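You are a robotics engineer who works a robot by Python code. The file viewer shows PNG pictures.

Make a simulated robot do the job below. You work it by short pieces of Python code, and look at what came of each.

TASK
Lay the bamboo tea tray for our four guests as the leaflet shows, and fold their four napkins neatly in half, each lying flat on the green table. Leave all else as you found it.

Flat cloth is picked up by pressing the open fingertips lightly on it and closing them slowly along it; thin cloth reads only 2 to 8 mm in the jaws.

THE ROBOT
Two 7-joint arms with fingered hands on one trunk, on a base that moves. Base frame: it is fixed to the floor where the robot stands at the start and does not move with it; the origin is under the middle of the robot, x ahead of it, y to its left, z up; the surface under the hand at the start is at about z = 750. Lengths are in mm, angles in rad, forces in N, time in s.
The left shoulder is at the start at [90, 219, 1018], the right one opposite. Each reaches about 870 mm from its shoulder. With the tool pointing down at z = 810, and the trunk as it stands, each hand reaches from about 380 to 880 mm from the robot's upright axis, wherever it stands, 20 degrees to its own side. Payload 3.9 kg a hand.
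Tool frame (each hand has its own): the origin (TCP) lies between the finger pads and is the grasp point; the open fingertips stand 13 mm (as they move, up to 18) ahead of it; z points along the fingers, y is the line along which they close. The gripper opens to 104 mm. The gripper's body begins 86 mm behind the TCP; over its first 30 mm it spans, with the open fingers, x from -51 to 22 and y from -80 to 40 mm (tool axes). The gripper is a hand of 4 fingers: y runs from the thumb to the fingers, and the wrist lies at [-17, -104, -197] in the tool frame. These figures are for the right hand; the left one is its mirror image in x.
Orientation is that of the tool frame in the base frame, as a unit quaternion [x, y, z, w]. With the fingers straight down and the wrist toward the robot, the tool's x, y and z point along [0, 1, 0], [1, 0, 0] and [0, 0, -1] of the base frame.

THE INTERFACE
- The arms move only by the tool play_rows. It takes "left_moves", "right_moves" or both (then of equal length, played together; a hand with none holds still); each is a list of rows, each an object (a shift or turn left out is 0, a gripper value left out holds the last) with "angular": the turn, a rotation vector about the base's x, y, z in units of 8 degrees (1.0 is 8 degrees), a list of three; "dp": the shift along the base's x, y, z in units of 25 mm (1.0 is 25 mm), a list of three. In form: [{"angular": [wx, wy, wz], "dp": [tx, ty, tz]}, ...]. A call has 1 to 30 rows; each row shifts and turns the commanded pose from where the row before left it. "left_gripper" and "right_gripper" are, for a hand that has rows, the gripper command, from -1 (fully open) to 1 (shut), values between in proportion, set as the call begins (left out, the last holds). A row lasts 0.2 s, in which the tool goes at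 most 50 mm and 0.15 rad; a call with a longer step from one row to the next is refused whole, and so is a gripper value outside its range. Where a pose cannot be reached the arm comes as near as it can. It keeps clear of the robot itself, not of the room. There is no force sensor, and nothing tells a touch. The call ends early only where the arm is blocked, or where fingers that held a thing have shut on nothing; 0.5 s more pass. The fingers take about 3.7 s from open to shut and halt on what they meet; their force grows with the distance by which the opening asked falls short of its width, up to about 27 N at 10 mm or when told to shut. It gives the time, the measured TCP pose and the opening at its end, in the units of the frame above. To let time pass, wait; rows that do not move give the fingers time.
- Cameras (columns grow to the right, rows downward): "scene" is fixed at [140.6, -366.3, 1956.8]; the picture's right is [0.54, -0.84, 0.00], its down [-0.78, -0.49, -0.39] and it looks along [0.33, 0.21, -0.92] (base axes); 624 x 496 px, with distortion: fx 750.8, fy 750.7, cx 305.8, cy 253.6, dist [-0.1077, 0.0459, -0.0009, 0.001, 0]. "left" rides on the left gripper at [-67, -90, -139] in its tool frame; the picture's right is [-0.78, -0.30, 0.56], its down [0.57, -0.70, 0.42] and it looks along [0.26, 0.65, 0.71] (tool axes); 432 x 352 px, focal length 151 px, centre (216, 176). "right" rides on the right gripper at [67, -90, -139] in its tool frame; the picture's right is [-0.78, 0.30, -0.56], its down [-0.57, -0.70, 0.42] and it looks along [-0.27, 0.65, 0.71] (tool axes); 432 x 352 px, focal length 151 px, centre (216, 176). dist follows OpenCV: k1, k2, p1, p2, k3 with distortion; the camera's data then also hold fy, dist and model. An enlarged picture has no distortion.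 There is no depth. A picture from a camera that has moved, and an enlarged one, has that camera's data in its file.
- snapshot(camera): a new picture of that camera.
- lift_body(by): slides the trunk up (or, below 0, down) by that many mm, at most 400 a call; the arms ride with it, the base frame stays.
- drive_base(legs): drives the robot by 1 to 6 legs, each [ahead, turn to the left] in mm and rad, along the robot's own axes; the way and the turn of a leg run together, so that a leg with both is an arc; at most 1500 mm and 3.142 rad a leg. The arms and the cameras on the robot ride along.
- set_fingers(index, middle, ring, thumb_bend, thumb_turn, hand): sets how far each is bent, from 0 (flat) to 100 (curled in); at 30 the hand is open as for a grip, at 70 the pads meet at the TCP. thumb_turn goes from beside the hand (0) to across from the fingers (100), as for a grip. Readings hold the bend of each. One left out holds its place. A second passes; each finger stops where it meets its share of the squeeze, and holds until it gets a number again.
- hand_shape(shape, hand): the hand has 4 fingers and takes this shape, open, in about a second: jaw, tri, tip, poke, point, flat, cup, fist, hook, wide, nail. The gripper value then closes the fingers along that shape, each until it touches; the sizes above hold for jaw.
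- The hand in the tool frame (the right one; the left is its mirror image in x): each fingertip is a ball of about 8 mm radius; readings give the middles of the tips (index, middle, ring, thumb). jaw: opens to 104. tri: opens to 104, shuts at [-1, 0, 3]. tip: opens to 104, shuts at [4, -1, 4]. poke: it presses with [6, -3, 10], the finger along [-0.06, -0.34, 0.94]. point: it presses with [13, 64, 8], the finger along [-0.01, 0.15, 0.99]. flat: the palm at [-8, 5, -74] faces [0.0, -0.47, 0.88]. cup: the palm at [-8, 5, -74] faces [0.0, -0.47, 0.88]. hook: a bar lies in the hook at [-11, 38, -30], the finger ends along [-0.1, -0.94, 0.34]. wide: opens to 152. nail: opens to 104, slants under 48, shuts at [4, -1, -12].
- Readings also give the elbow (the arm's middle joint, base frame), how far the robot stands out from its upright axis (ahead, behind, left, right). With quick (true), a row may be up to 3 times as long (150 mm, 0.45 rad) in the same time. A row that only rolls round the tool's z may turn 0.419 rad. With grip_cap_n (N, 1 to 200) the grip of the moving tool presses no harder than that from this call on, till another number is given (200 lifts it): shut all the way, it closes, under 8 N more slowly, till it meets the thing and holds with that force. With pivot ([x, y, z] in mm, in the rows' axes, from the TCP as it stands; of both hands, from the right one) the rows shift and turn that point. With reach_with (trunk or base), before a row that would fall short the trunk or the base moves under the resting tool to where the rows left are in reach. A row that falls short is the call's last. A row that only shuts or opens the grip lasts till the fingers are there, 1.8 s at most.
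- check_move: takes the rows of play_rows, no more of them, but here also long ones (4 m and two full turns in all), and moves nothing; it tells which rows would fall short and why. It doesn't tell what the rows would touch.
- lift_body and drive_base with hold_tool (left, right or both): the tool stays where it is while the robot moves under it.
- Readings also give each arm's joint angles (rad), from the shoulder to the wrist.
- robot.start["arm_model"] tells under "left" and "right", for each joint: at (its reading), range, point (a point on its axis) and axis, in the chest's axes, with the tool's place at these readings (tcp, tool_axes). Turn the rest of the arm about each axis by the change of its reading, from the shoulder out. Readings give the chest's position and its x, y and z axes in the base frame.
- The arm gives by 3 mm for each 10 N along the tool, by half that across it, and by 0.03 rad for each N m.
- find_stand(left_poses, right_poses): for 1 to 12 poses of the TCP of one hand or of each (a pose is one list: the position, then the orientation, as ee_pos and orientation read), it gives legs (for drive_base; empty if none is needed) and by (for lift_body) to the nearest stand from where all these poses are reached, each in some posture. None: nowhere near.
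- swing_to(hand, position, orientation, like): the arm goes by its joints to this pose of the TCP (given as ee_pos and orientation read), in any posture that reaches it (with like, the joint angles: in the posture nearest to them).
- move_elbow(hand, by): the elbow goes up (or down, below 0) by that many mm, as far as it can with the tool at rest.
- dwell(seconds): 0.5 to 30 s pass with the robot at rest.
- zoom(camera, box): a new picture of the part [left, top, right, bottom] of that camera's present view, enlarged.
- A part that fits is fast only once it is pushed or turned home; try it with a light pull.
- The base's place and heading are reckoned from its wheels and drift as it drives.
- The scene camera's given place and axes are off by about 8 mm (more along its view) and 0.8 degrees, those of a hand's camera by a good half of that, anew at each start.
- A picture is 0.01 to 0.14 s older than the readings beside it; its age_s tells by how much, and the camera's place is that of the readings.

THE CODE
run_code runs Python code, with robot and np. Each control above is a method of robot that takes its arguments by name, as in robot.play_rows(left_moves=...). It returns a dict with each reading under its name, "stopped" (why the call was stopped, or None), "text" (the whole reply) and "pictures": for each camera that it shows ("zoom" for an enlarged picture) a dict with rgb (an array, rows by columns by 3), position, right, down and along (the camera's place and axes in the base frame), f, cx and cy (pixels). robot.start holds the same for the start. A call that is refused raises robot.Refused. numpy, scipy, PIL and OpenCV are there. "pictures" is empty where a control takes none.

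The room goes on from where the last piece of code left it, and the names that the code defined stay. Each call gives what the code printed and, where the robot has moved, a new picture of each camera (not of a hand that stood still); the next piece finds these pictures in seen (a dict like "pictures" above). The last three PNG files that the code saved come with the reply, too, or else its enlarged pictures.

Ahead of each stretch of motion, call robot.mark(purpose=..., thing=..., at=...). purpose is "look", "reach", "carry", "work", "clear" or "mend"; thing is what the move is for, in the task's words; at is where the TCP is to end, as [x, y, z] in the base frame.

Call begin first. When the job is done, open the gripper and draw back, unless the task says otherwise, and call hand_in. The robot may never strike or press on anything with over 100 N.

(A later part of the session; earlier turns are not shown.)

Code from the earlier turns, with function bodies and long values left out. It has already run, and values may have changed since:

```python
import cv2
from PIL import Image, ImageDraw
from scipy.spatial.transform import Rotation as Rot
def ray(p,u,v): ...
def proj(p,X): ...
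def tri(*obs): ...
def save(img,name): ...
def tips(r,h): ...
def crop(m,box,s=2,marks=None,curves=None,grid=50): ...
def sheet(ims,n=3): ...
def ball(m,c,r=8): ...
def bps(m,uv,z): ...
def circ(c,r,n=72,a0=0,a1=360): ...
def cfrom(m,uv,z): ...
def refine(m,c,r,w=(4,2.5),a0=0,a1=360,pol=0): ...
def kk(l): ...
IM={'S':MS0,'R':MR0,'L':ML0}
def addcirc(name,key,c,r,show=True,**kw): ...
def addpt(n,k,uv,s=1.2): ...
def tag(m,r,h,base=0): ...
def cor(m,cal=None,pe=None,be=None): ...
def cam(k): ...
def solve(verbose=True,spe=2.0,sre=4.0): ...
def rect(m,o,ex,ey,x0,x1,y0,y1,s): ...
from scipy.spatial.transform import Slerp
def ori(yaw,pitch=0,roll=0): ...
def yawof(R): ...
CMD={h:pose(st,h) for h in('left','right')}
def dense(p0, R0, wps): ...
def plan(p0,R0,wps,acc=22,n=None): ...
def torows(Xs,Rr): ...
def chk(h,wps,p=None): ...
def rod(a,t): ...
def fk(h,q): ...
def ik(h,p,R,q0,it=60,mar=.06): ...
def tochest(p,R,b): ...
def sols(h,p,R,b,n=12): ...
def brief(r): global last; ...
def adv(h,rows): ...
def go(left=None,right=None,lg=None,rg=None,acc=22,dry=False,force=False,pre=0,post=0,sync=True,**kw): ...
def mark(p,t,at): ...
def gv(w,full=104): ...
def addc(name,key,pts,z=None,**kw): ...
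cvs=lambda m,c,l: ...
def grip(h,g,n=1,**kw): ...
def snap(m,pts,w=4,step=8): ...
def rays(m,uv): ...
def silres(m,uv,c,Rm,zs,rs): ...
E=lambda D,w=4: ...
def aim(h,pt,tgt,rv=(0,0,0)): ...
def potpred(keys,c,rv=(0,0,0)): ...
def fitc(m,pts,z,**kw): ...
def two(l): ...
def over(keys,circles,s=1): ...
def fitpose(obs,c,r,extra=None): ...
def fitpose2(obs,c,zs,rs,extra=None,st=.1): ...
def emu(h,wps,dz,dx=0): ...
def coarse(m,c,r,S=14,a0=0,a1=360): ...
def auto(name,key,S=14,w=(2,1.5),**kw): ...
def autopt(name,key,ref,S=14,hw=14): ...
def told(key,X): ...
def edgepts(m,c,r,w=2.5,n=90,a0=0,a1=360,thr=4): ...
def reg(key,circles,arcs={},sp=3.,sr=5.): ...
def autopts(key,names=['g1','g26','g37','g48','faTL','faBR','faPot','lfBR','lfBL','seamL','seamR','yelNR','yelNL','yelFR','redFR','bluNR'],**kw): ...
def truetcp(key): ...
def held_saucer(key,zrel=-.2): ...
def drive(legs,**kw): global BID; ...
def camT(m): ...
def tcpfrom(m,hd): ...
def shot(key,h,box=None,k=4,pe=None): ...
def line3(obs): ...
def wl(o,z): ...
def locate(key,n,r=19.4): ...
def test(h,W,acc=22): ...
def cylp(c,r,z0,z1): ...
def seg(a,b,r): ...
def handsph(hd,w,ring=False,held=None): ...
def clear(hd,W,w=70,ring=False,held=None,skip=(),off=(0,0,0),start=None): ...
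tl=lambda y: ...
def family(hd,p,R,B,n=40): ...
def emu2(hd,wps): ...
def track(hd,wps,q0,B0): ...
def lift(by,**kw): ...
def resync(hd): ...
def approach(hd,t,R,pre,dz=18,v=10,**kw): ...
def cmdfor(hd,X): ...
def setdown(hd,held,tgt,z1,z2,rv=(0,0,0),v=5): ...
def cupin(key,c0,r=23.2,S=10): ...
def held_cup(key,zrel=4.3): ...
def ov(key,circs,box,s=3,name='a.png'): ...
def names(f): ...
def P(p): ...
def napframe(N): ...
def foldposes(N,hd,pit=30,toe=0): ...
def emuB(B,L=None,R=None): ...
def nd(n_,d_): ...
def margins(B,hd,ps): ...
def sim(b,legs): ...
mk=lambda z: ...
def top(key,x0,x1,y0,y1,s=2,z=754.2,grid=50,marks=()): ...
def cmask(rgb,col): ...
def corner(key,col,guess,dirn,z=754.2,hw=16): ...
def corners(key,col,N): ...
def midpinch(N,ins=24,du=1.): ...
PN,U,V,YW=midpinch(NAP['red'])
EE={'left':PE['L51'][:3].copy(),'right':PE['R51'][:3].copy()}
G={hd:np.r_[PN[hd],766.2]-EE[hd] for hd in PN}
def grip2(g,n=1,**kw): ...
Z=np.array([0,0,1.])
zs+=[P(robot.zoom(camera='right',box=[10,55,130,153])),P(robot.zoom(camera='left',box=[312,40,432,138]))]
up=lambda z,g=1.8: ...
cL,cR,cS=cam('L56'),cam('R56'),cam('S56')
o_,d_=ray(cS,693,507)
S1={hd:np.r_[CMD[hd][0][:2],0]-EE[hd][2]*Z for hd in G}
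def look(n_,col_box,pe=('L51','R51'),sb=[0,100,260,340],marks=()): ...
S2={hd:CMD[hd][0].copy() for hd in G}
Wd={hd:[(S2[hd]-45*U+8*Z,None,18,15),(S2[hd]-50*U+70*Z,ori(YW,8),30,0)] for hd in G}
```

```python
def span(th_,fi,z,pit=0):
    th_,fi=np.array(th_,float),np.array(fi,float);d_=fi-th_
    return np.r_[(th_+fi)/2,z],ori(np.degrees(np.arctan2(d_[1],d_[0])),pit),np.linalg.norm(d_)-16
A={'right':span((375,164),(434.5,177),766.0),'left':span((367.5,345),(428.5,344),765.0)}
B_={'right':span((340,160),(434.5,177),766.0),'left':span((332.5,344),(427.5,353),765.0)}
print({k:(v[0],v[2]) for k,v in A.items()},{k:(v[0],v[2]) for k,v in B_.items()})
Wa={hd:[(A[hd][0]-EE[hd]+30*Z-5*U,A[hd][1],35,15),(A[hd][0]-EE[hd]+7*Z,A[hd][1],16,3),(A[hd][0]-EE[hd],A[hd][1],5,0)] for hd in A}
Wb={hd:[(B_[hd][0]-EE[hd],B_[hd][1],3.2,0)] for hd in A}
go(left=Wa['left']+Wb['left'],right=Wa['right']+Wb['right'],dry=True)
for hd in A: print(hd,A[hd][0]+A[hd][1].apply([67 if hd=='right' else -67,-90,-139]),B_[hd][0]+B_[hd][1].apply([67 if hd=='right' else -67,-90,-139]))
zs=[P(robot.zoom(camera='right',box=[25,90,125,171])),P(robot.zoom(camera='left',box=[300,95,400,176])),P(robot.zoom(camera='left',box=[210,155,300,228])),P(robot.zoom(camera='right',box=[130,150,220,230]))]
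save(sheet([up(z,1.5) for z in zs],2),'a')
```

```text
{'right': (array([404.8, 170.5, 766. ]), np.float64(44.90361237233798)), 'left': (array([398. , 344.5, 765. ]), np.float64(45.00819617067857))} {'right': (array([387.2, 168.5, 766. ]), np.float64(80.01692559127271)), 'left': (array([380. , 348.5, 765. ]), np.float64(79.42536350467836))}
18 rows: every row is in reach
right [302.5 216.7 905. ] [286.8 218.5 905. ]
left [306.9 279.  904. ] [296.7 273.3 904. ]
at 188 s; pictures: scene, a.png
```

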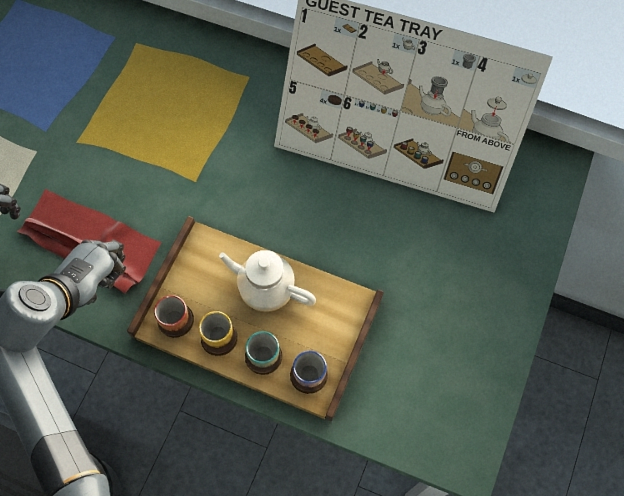

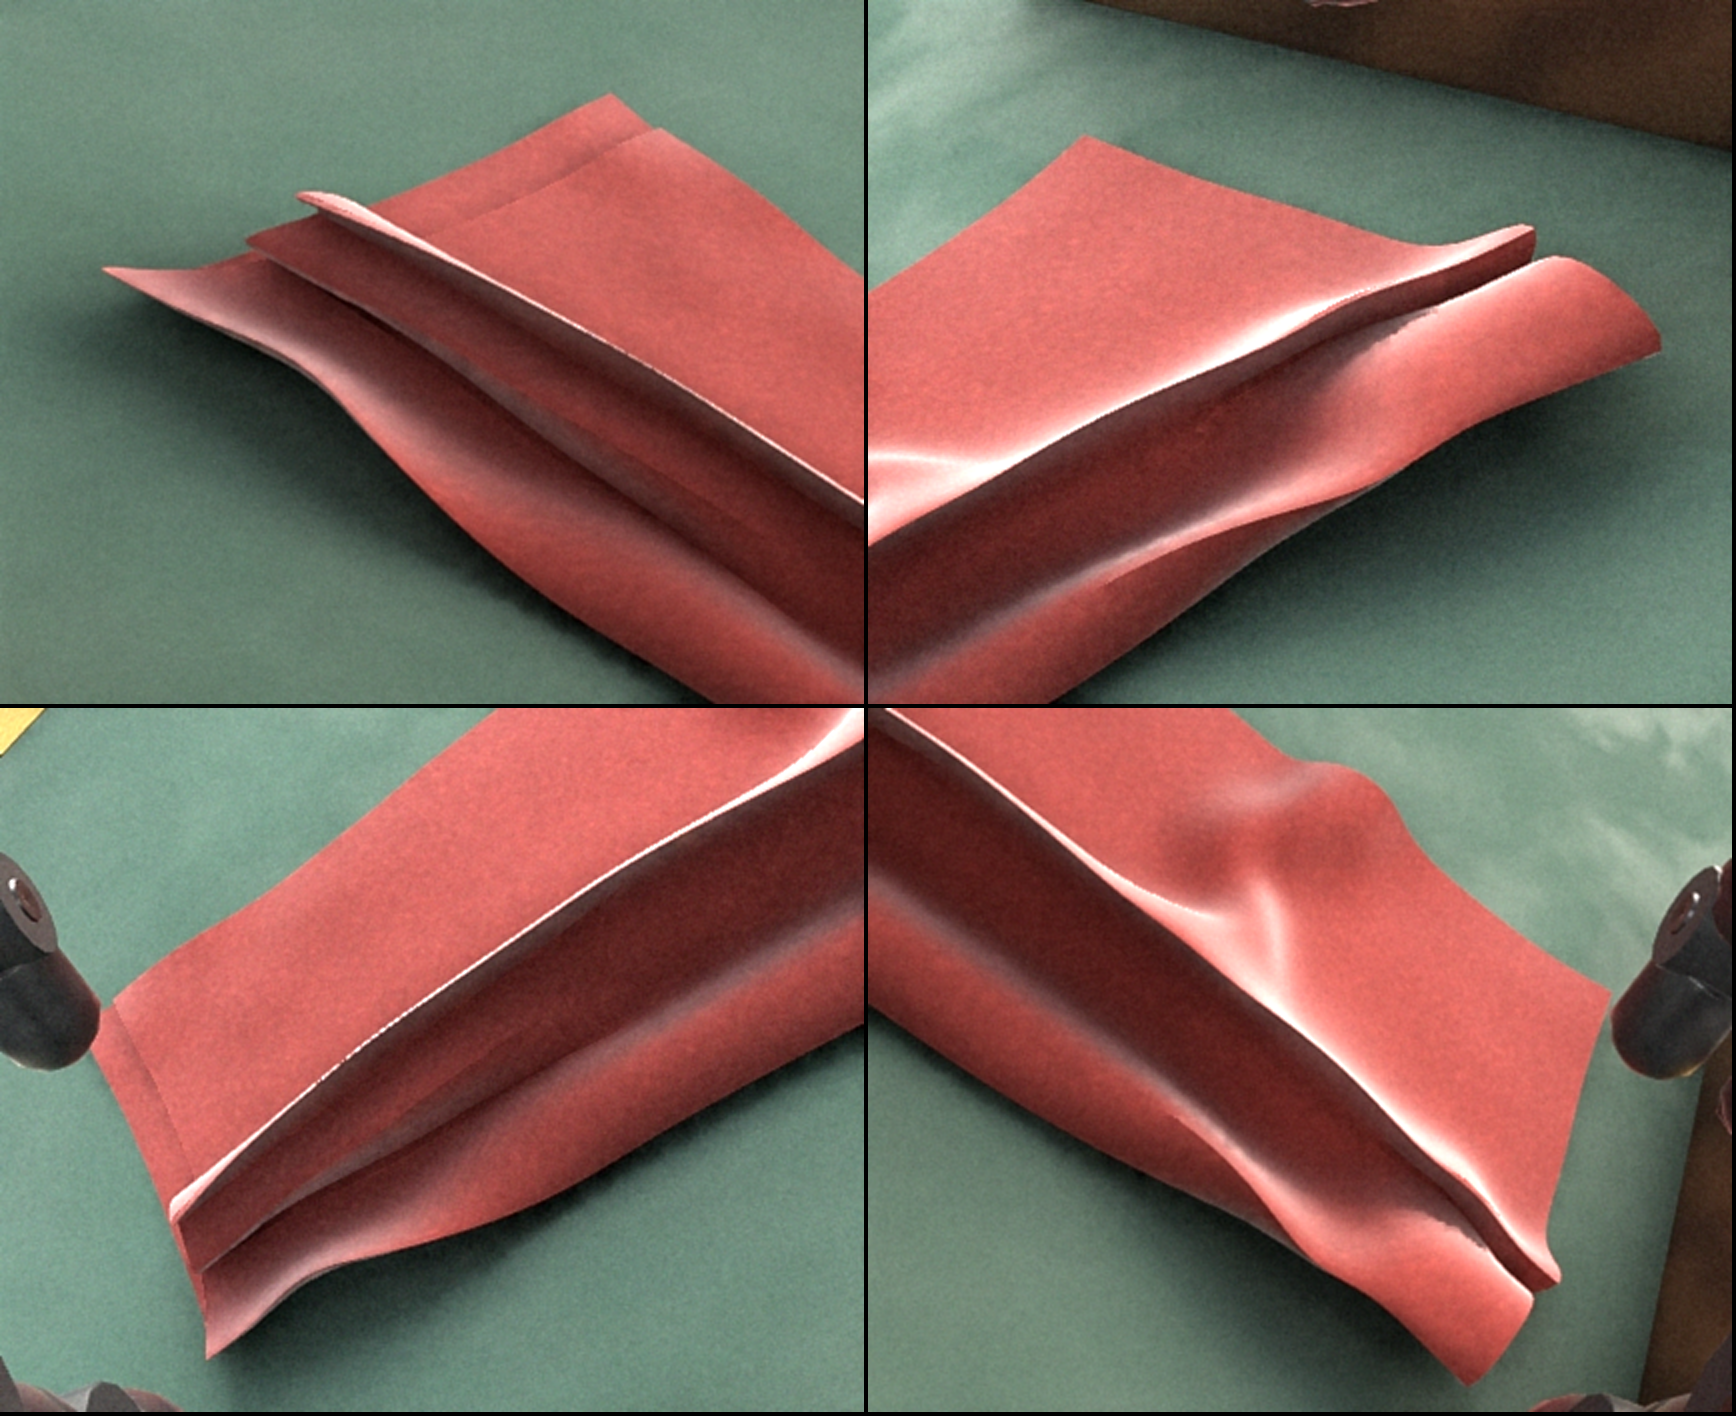

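```python
A={'right':span((373,157),(432,172.5),766.0),'left':span((367,327),(428,320),765.0)}
B_={'right':span((339,151),(432,172.5),766.0),'left':span((332,329),(427,329),765.0)}
Wa={hd:[(A[hd][0]-EE[hd]+30*Z-6*U,A[hd][1],35,15),(A[hd][0]-EE[hd]+7*Z-2*U,A[hd][1],16,3),(A[hd][0]-EE[hd],A[hd][1],5,0)] for hd in A}
mark('mend','red napkin',list(map(float,Wa['right'][-1][0])))
r=go(left=Wa['left'],right=Wa['right'])
for hd in G: print(hd,r[hd+'_fingertips'])
look(59,(260,560,80,420))
```

```text
7 rows
t=189.9 stopped=None
 left [406.7 325.  764.6] yaw -6.5 err [-0.2 -0.1  1.3] rot [-0. -3.  1.] gap 43.0 bend [ 53.  53.  95.  54. 100.] elbow [  90.  624. 1008.] q [0.73, 0.44, -1.29, 1.59, 0.22, -1.09, 1.21]
 right [412.1 169.7 767. ] yaw 14.7 err [ 0.4 -0.4  1.5] rot [-2. -6. -0.] gap 43.8 bend [ 53.  53.  95.  55. 100.] elbow [  78. -123. 1020.] q [0.22, 0.93, -0.83, 1.94, 0.23, -0.95, 1.0] 
 base [-137.4, 285.6, 0.166] chest [-141.5, 284.9, 1199.7]
right [[9.0, 30.2, 3.9], [-10.9, 29.6, 3.9], [-29.6, -5.7, -53.9], [-0.4, -31.5, 2.9]]
left [[-9.2, 29.7, 3.7], [10.1, 29.9, 3.7], [29.8, -7.5, -53.6], [1.5, -30.7, 2.9]]
at 190 s; pictures: scene, right, left, a.png, b.png
```

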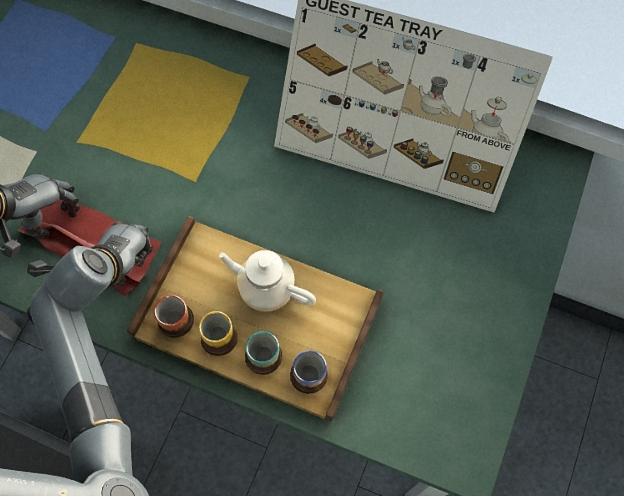

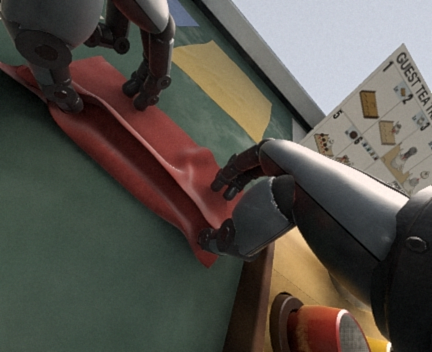

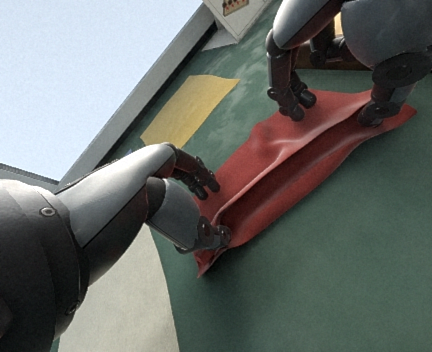

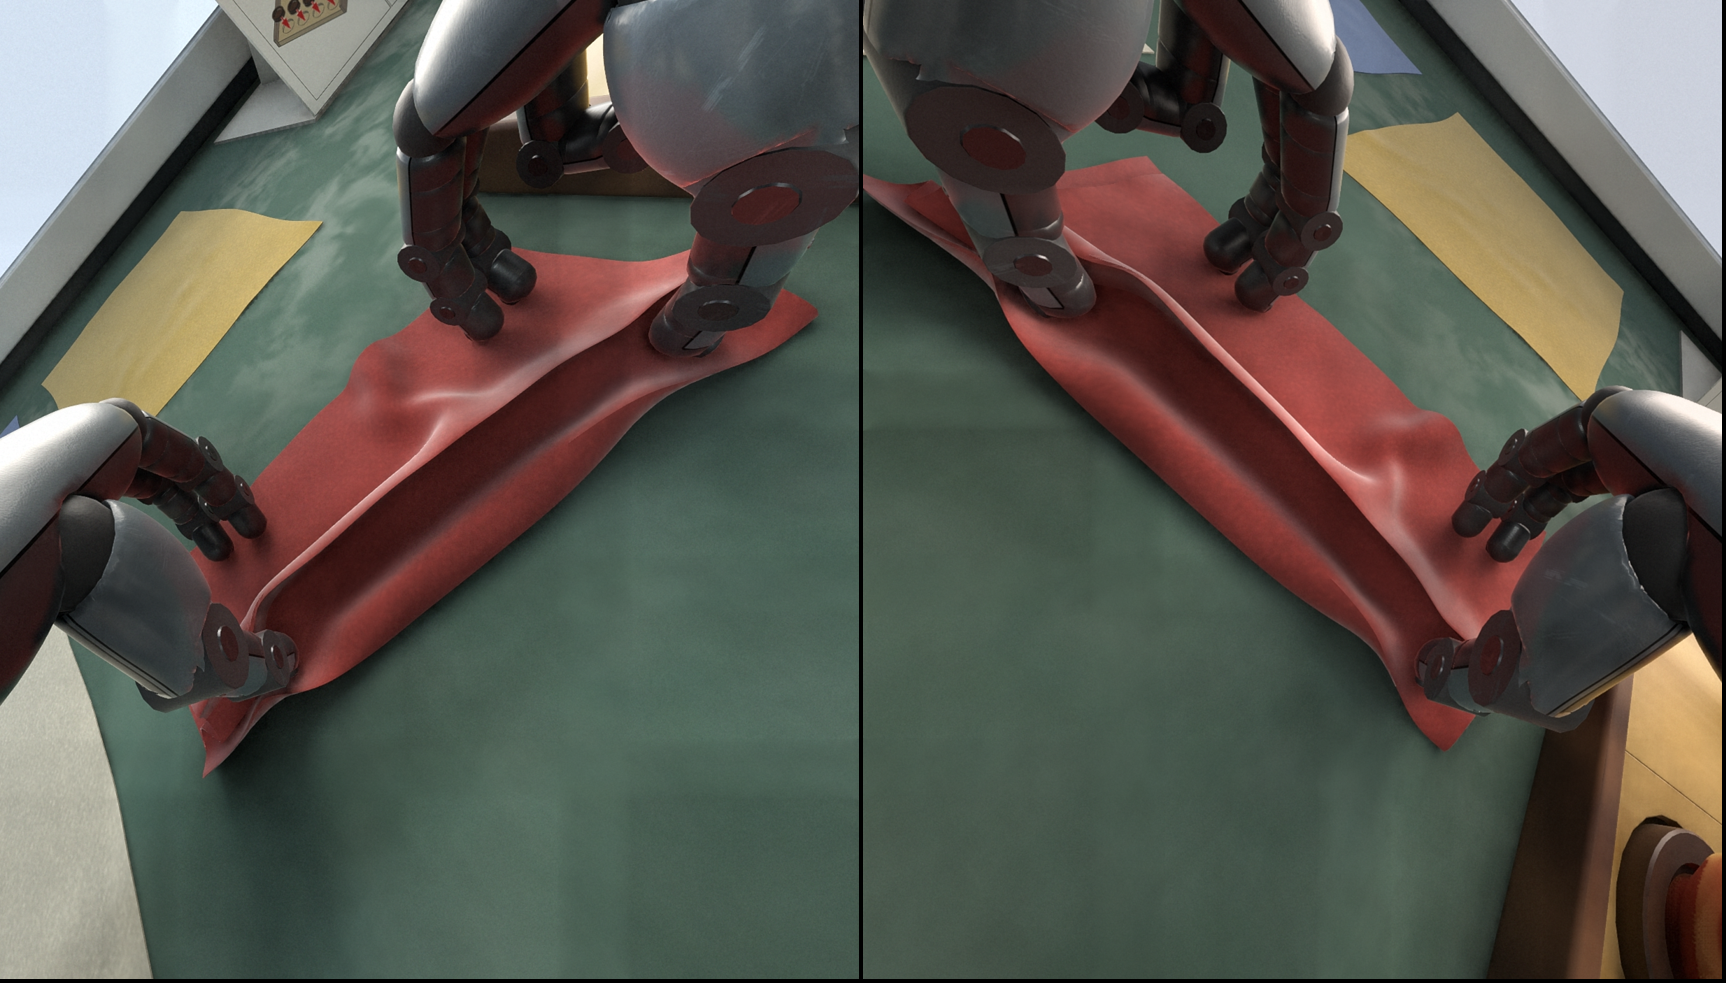

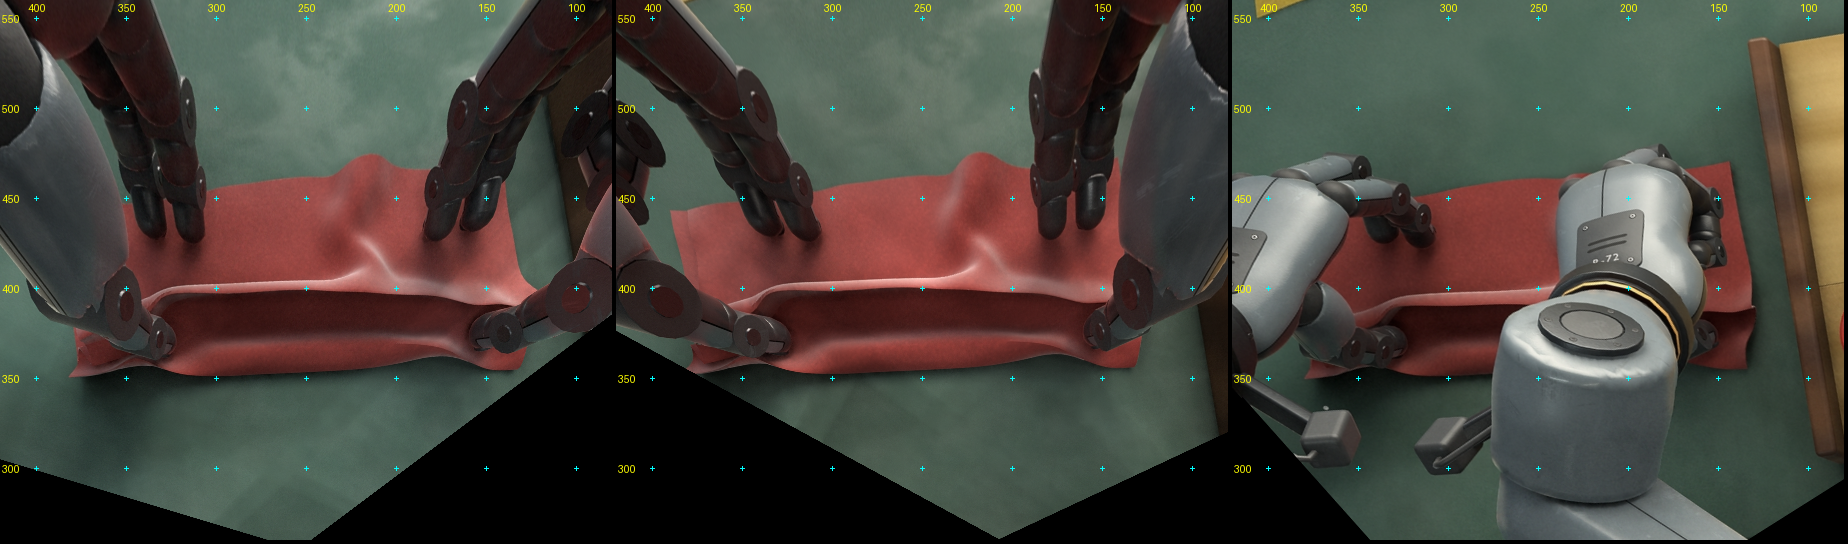

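```python
Wb={hd:[(B_[hd][0]-EE[hd]-.5*Z,B_[hd][1],6,0)] for hd in A}
mark('mend','red napkin',list(map(float,Wb['right'][-1][0])))
rows={hd:plan(*CMD[hd],Wb[hd],22,6) for hd in A}
r=robot.play_rows(left_moves=rows['left'],right_moves=rows['right'],left_gripper=gv(80),right_gripper=gv(80))
for hd in A: CMD[hd]=adv(hd,rows[hd])
brief(r)
for hd in G: print(hd,r[hd+'_fingertips'])
look(60,(260,560,80,420))
```

```text
Traceback (most recent call last):
  File "code119", line 5, in <module>
    r=robot.play_rows(left_moves=rows['left'],right_moves=rows['right'],left_gripper=gv(80),right_gripper=gv(80))
Refused: give rows for one hand, or as many for the one as for the other
at 190 s; pictures: none, as the robot has not moved
```

```python
def lin(T,n,g=None,**kw):
    rows={}
    for hd,(p1,R1) in T.items():
        p0,R0=CMD[hd];a=np.linspace(0,1,n+1)
        rows[hd]=torows(p0+a[:,None]*(np.array(p1)-p0),Slerp([0,1],Rot.concatenate([R0,R1 if R1 is not None else R0]))(a))
    a={hd+'_moves':v for hd,v in rows.items()}
    if g is not None: a.update({hd+'_gripper':float(g) for hd in rows})
    r=robot.play_rows(**a,**kw)
    for hd in rows: CMD[hd]=adv(hd,rows[hd])
    brief(r)
    for hd in rows: print(hd,r[hd+'_fingertips'])
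    if r['stopped']: print(r['text']);raise RuntimeError('stopped')
    return r
r=lin({hd:Wb[hd][0][:2] for hd in A},6,gv(80))
look(60,(260,560,80,420))
```

```text
t=191.6 stopped=None
 left [390.1 330.7 763.7] yaw 0.0 err [1.2 0.1 0.9] rot [ -1. -10.   0.] gap 79.1 bend [40. 38. 95. 40. 98.] elbow [  79.  627. 1000.] q [0.69, 0.45, -1.29, 1.65, 0.14, -1.18, 1.32]
 right [396.3 167.9 766.2] yaw 13.4 err [1.6 0.8 1.2] rot [  3. -10.   7.] gap 80.2 bend [40. 38. 95. 39. 99.] elbow [  65. -127. 1019.] q [0.16, 0.94, -0.81, 1.99, 0.17, -0.96, 1.04] 
 base [-137.4, 285.6, 0.166] chest [-140.7, 284.9, 1200.8]
right [[10.7, 47.4, 4.2], [-11.2, 49.7, 3.4], [-29.6, -5.7, -53.9], [-0.3, -47.0, 3.2]]
left [[-11.3, 47.1, 4.1], [12.1, 50.0, 2.8], [29.8, -7.5, -53.6], [0.2, -49.0, 3.5]]
at 192 s; pictures: scene, right, left, a.png, b.png
```

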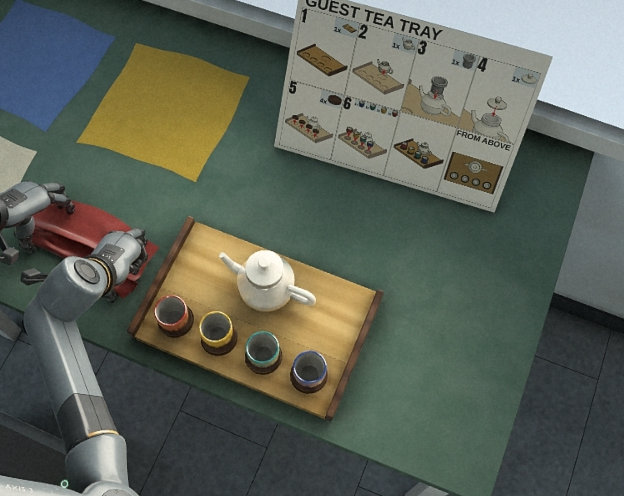

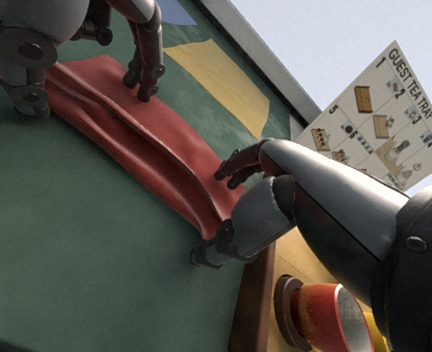

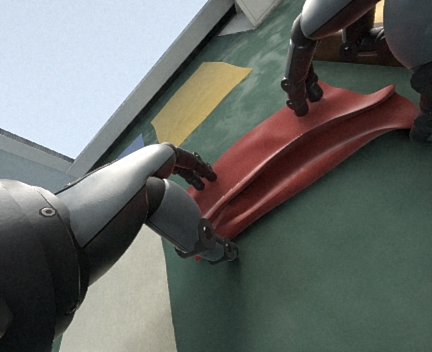

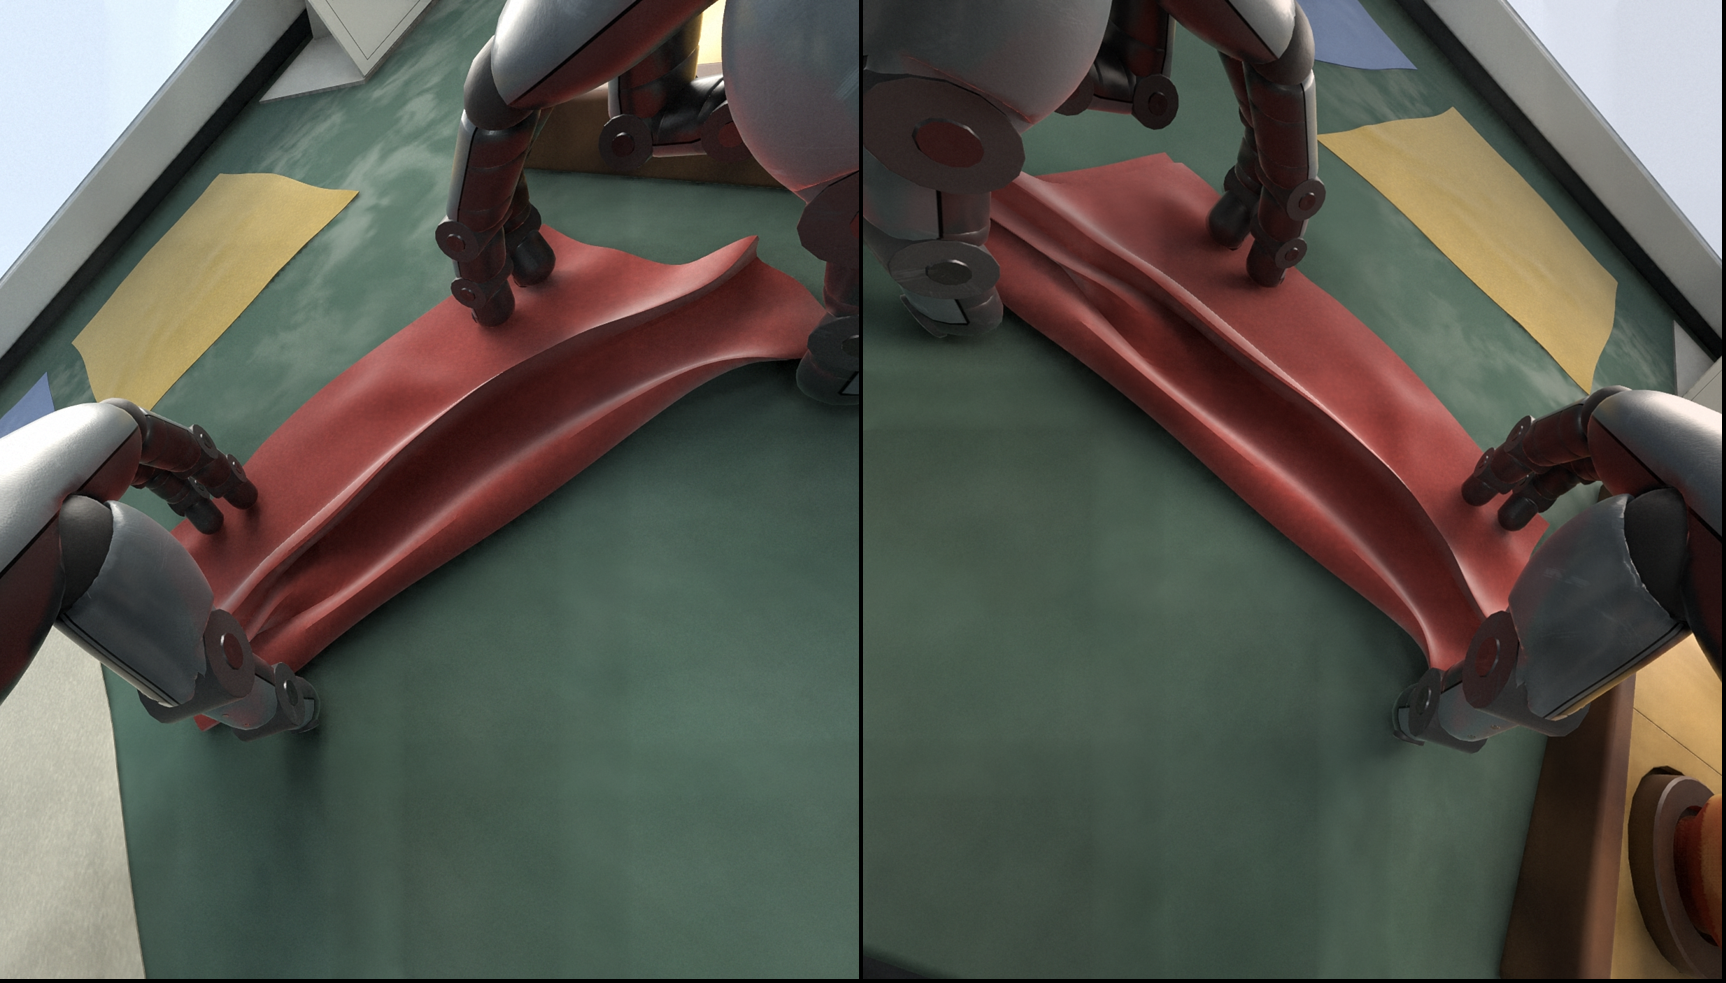

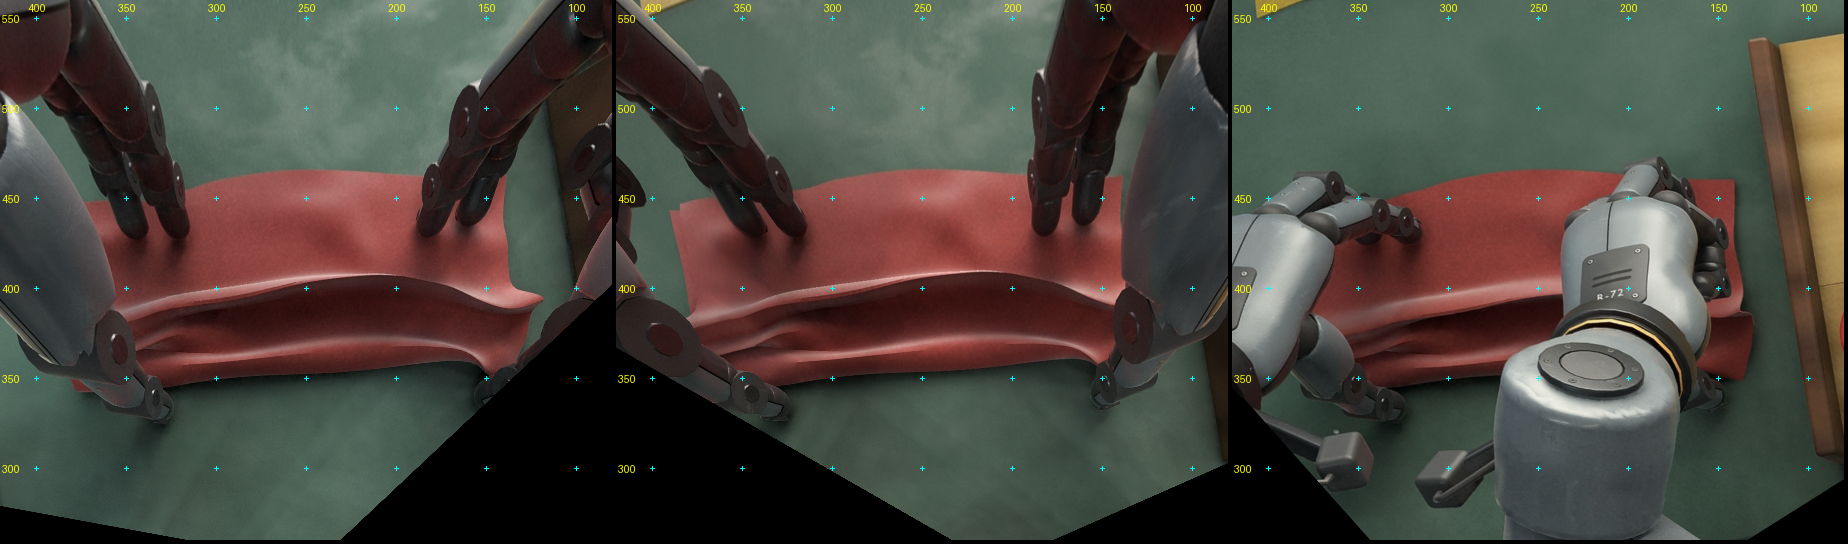

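```python
import matplotlib;matplotlib.use('Agg')
def topf(m,g,x0,x1,y0,y1,s,z):
    xs=np.arange(x1,x0,-1/s);ys=np.arange(y1,y0,-1/s)
    X=np.stack([np.repeat(xs[:,None],len(ys),1),np.repeat(ys[None],len(xs),0),np.full((len(xs),len(ys)),z)],-1).reshape(-1,3)
    uv=proj(m,X).reshape(len(xs),len(ys),2).astype(np.float32)
    return cv2.remap(g,uv[...,0],uv[...,1],cv2.INTER_LINEAR)
def hmap(k1,k2,box,zs=np.arange(750,790,1.),s=2,win=3.,ch=0):
    ms=[cam(k1),cam(k2)];gs=[np.log(cv2.GaussianBlur(m['rgb'][...,ch].astype(np.float32),(0,0),.8)+8) for m in ms];C=[]
    for z in zs:
        a,b=[topf(m,g,*box,s,z) for m,g in zip(ms,gs)]
        a=np.clip(a-cv2.GaussianBlur(a,(0,0),1.6*s),-.03,.03);b=np.clip(b-cv2.GaussianBlur(b,(0,0),1.6*s),-.03,.03)
        bl=lambda x:cv2.GaussianBlur(x,(0,0),sigmaX=win*s*2,sigmaY=win*s*.6)
        C.append(bl(a*b)/np.sqrt(bl(a*a)*bl(b*b)+1e-12))
    return np.array(C)
def profiles(k1,k2,box,ys,name='c',zs=np.arange(750,790,.5),ch=0):
    s=2;C=hmap(k1,k2,box,zs,s,ch=ch);ims=[]
    for y in ys:
        j=int((box[3]-y)*s);im=(np.clip(C[::-1,::-1,j],0,.8)/.8*255).astype(np.uint8)
        im=cv2.resize(im,None,fx=3,fy=3,interpolation=cv2.INTER_LINEAR);im=Image.fromarray(np.stack([im]*3,-1));d_=ImageDraw.Draw(im)
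        for x in range(int(np.ceil(box[0]/10))*10,box[1],10): d_.text(((x-box[0])*6-8,im.height-12),str(x),fill=(255,255,0))
        for z in range(755,790,10): d_.text((0,(zs[-1]-z)*6-5),str(z),fill=(0,255,255))
        d_.text((40,2),'y=%d'%y,fill=(255,80,80));ims.append(np.array(im))
    save(sheet(ims,2),name)
profiles('L60','R60',(330,480,110,410),[160,185,210,240,270,300,330,360])
```

```text
Traceback (most recent call last):
  File "code121", line 2, in <module>
    import matplotlib;matplotlib.use('Agg')
    ^^^^^^^^^^^^^^^^^
ModuleNotFoundError: No module named 'matplotlib'
at 192 s; pictures: none, as the robot has not moved
```

```python
def topf(m,g,x0,x1,y0,y1,s,z):
    xs=np.arange(x1,x0,-1/s);ys=np.arange(y1,y0,-1/s)
    X=np.stack([np.repeat(xs[:,None],len(ys),1),np.repeat(ys[None],len(xs),0),np.full((len(xs),len(ys)),z)],-1).reshape(-1,3)
    uv=proj(m,X).reshape(len(xs),len(ys),2).astype(np.float32)
    return cv2.remap(g,uv[...,0],uv[...,1],cv2.INTER_LINEAR)
def hmap(k1,k2,box,zs=np.arange(750,790,1.),s=2,win=3.,ch=0):
    ms=[cam(k1),cam(k2)];gs=[np.log(cv2.GaussianBlur(m['rgb'].astype(np.float32).mean(2),(0,0),.8)+8) for m in ms];C=[]
    for z in zs:
        a,b=[topf(m,g,*box,s,z) for m,g in zip(ms,gs)]
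        hp=lambda a:np.clip(a-cv2.blur(a,(int(5*s)|1,1)),-.03,.03)
        a,b=hp(a),hp(b)
        bl=lambda x:cv2.GaussianBlur(x,(0,0),sigmaX=win*s*2,sigmaY=win*s*.6)
        C.append(bl(a*b)/np.sqrt(bl(a*a)*bl(b*b)+1e-12))
    return np.array(C)
def profiles(k1,k2,box,ys,name='c',zs=np.arange(748,788,.5),ch=0):
    s=2;C=hmap(k1,k2,box,zs,s,ch=ch);ims=[]
    for y in ys:
        j=int((box[3]-y)*s);im=(np.clip(C[::-1,::-1,j],0,.6)/.6*255).astype(np.uint8)
        im=cv2.resize(im,None,fx=3,fy=3,interpolation=cv2.INTER_LINEAR);im=Image.fromarray(np.stack([im]*3,-1));d_=ImageDraw.Draw(im)
        for x in range(int(np.ceil(box[0]/10))*10,box[1],10): d_.text(((x-box[0])*6-8,im.height-12),str(x),fill=(255,255,0))
        for z in range(755,790,10): d_.text((0,(zs[-1]-z)*6-5),str(z),fill=(0,255,255))
        d_.text((40,2),'y=%d'%y,fill=(255,80,80));ims.append(np.array(im))
    save(sheet(ims,2),name)
profiles('L60','R60',(330,480,110,410),[165,185,210,240,270,300,320,345])
```

```text
at 192 s; pictures: c.png
```

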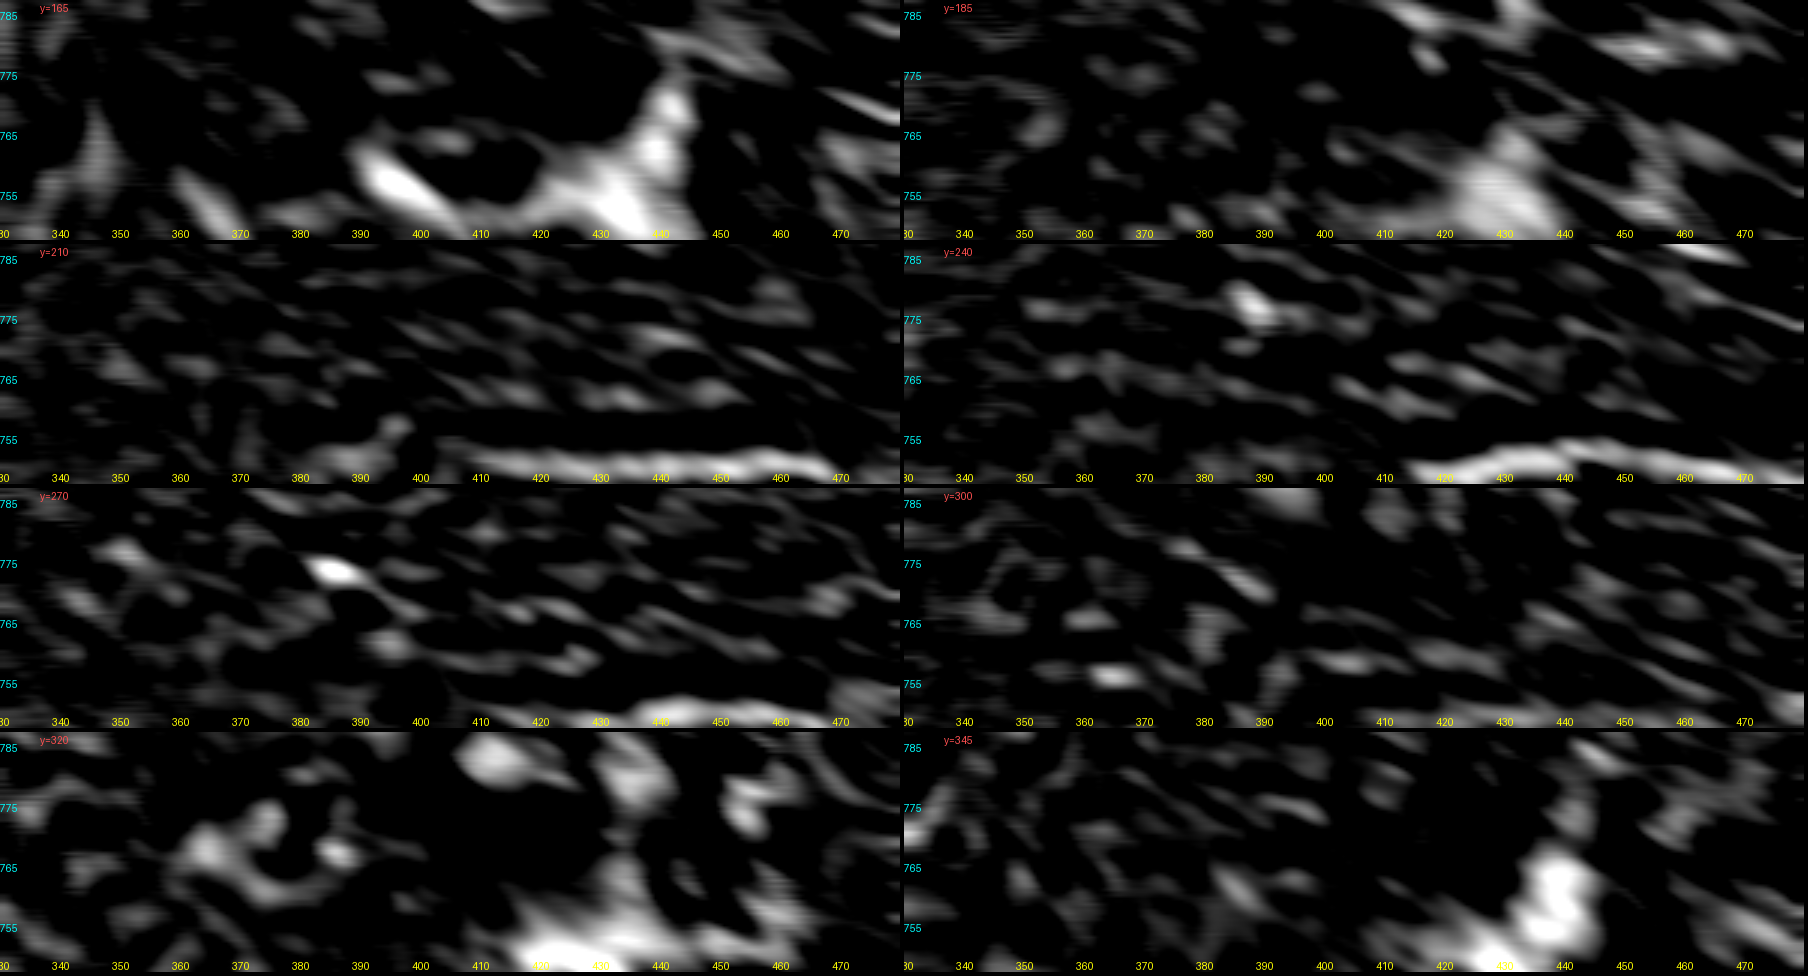

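```python
A1=span((381,236),(445,242.5),765.0,-1.5);print(A1[0],A1[2])
pr,pl=CMD['right'][0].copy(),CMD['left'][0].copy();tr=A1[0]-EE['right']
WR=[(pr+32*Z,None,22,14),(tr+32*Z-4*U,A1[1],30,16),(tr+7*Z-1*U,A1[1],14,3),(tr,A1[1],5,0)]
WL=[(pl+32*Z,None,25,14),(pl+np.array([5,105,60]),ori(YW),40,0)]
mark('mend','red napkin',list(map(float,tr)))
r=go(left=WL,right=WR,rg=gv(48),sync=False,pre=0)
print(r['right_fingertips'])
look(61,(260,560,80,420))
```

```text
[413.  239.2 765. ] 48.32923130272893
8 rows
t=194.8 stopped=None
 left [393.8 435.7 822.3] yaw 6.0 err [-0.1  0.1 -0.5] rot [ 3. -3.  3.] gap 78.7 bend [39. 39. 95. 40. 98.] elbow [  51.  697. 1030.] q [0.65, 0.72, -1.13, 1.9, 0.26, -1.25, 1.27]
 right [423.1 244.5 768. ] yaw 5.9 err [ 0.9 -0.1  3.5] rot [ 2. -9.  2.] gap 46.8 bend [ 52.  52.  95.  50. 100.] elbow [113. -58. 986.] q [0.36, 0.69, -0.91, 1.82, 0.13, -1.18, 1.16] 
 base [-137.4, 285.6, 0.166] chest [-141.6, 284.8, 1200.2]
[[9.4, 31.3, 3.8], [-10.9, 31.3, 3.9], [-29.6, -5.7, -53.9], [0.2, -33.6, 2.9]]
at 195 s; pictures: scene, right, left, a.png, b.png
```

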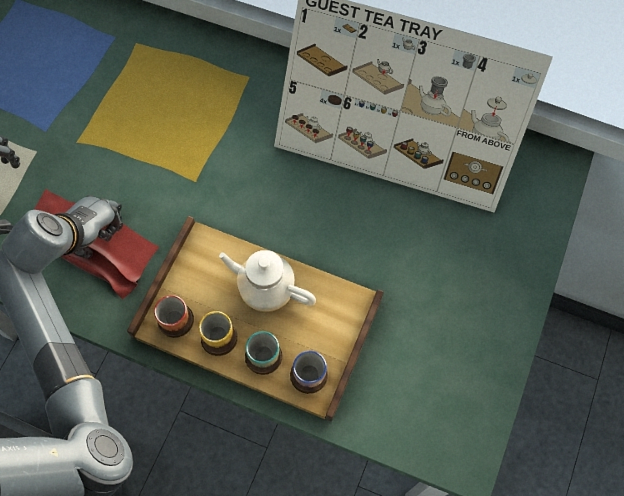

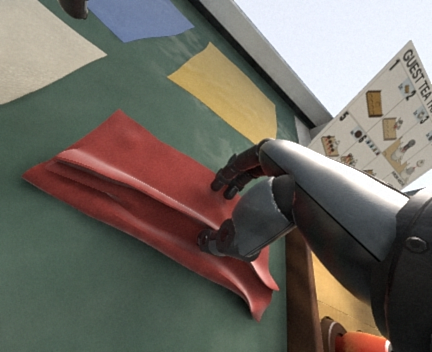

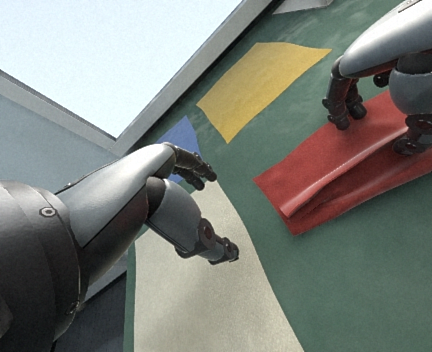

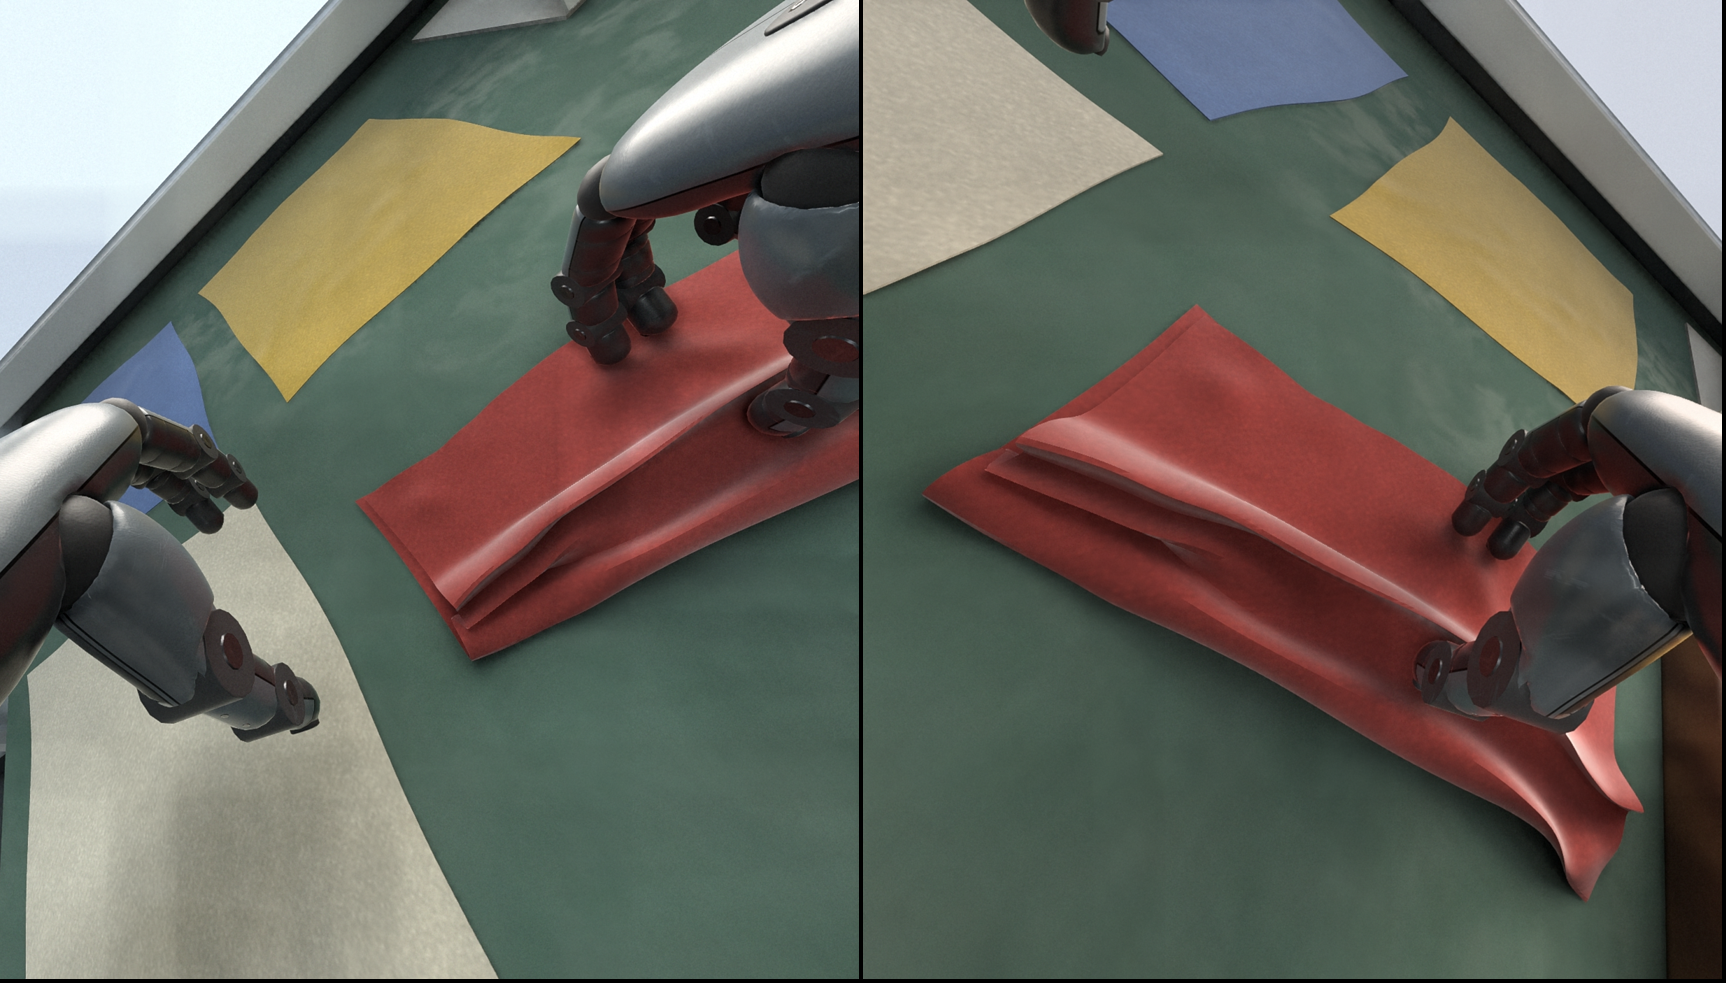

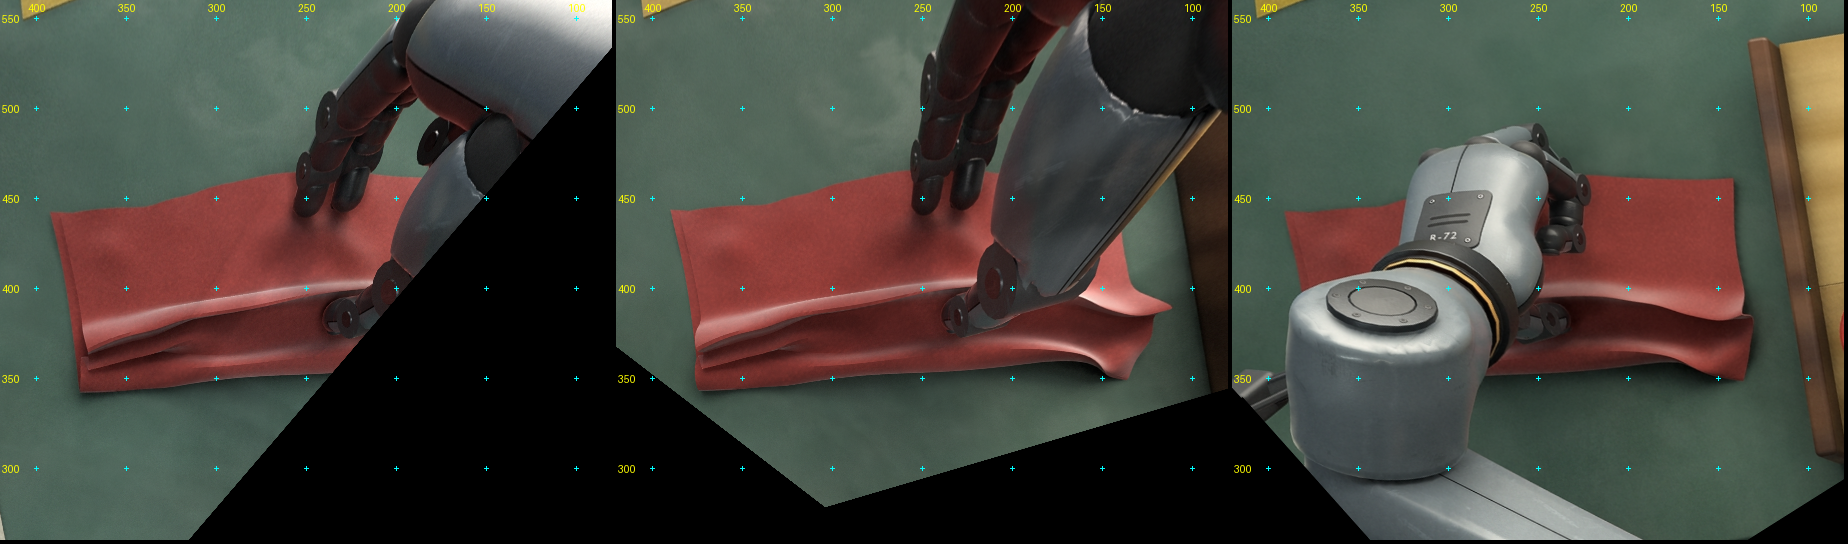

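```python
t_=CMD['right'][0]-18*U+.7*Z
mark('mend','red napkin',list(map(float,t_)))
r=lin({'right':(t_,None)},6,gv(84))
look(62,(260,560,80,420))
```

```text
t=196.5 stopped=None
 left [394.6 435.8 821.7] yaw 6.0 err [ 0.7  0.2 -1.1] rot [ 3. -3.  3.] gap 78.7 bend [39. 39. 95. 40. 98.] elbow [  51.  697. 1030.] q [0.65, 0.72, -1.13, 1.89, 0.26, -1.25, 1.27]
 right [407.3 243.3 767.6] yaw 6.0 err [3.  0.6 2.4] rot [  3. -10.   3.] gap 78.9 bend [ 41.  34.  97.  44. 100.] elbow [102. -65. 984.] q [0.32, 0.7, -0.91, 1.87, 0.09, -1.19, 1.17] 
 base [-137.4, 285.6, 0.166] chest [-140.4, 284.8, 1200.4]
right [[11.8, 45.8, 5.2], [-10.9, 54.6, 4.0], [-29.4, -7.2, -56.8], [0.1, -36.6, 3.0]]
at 197 s; pictures: scene, right, a.png, b.png
```

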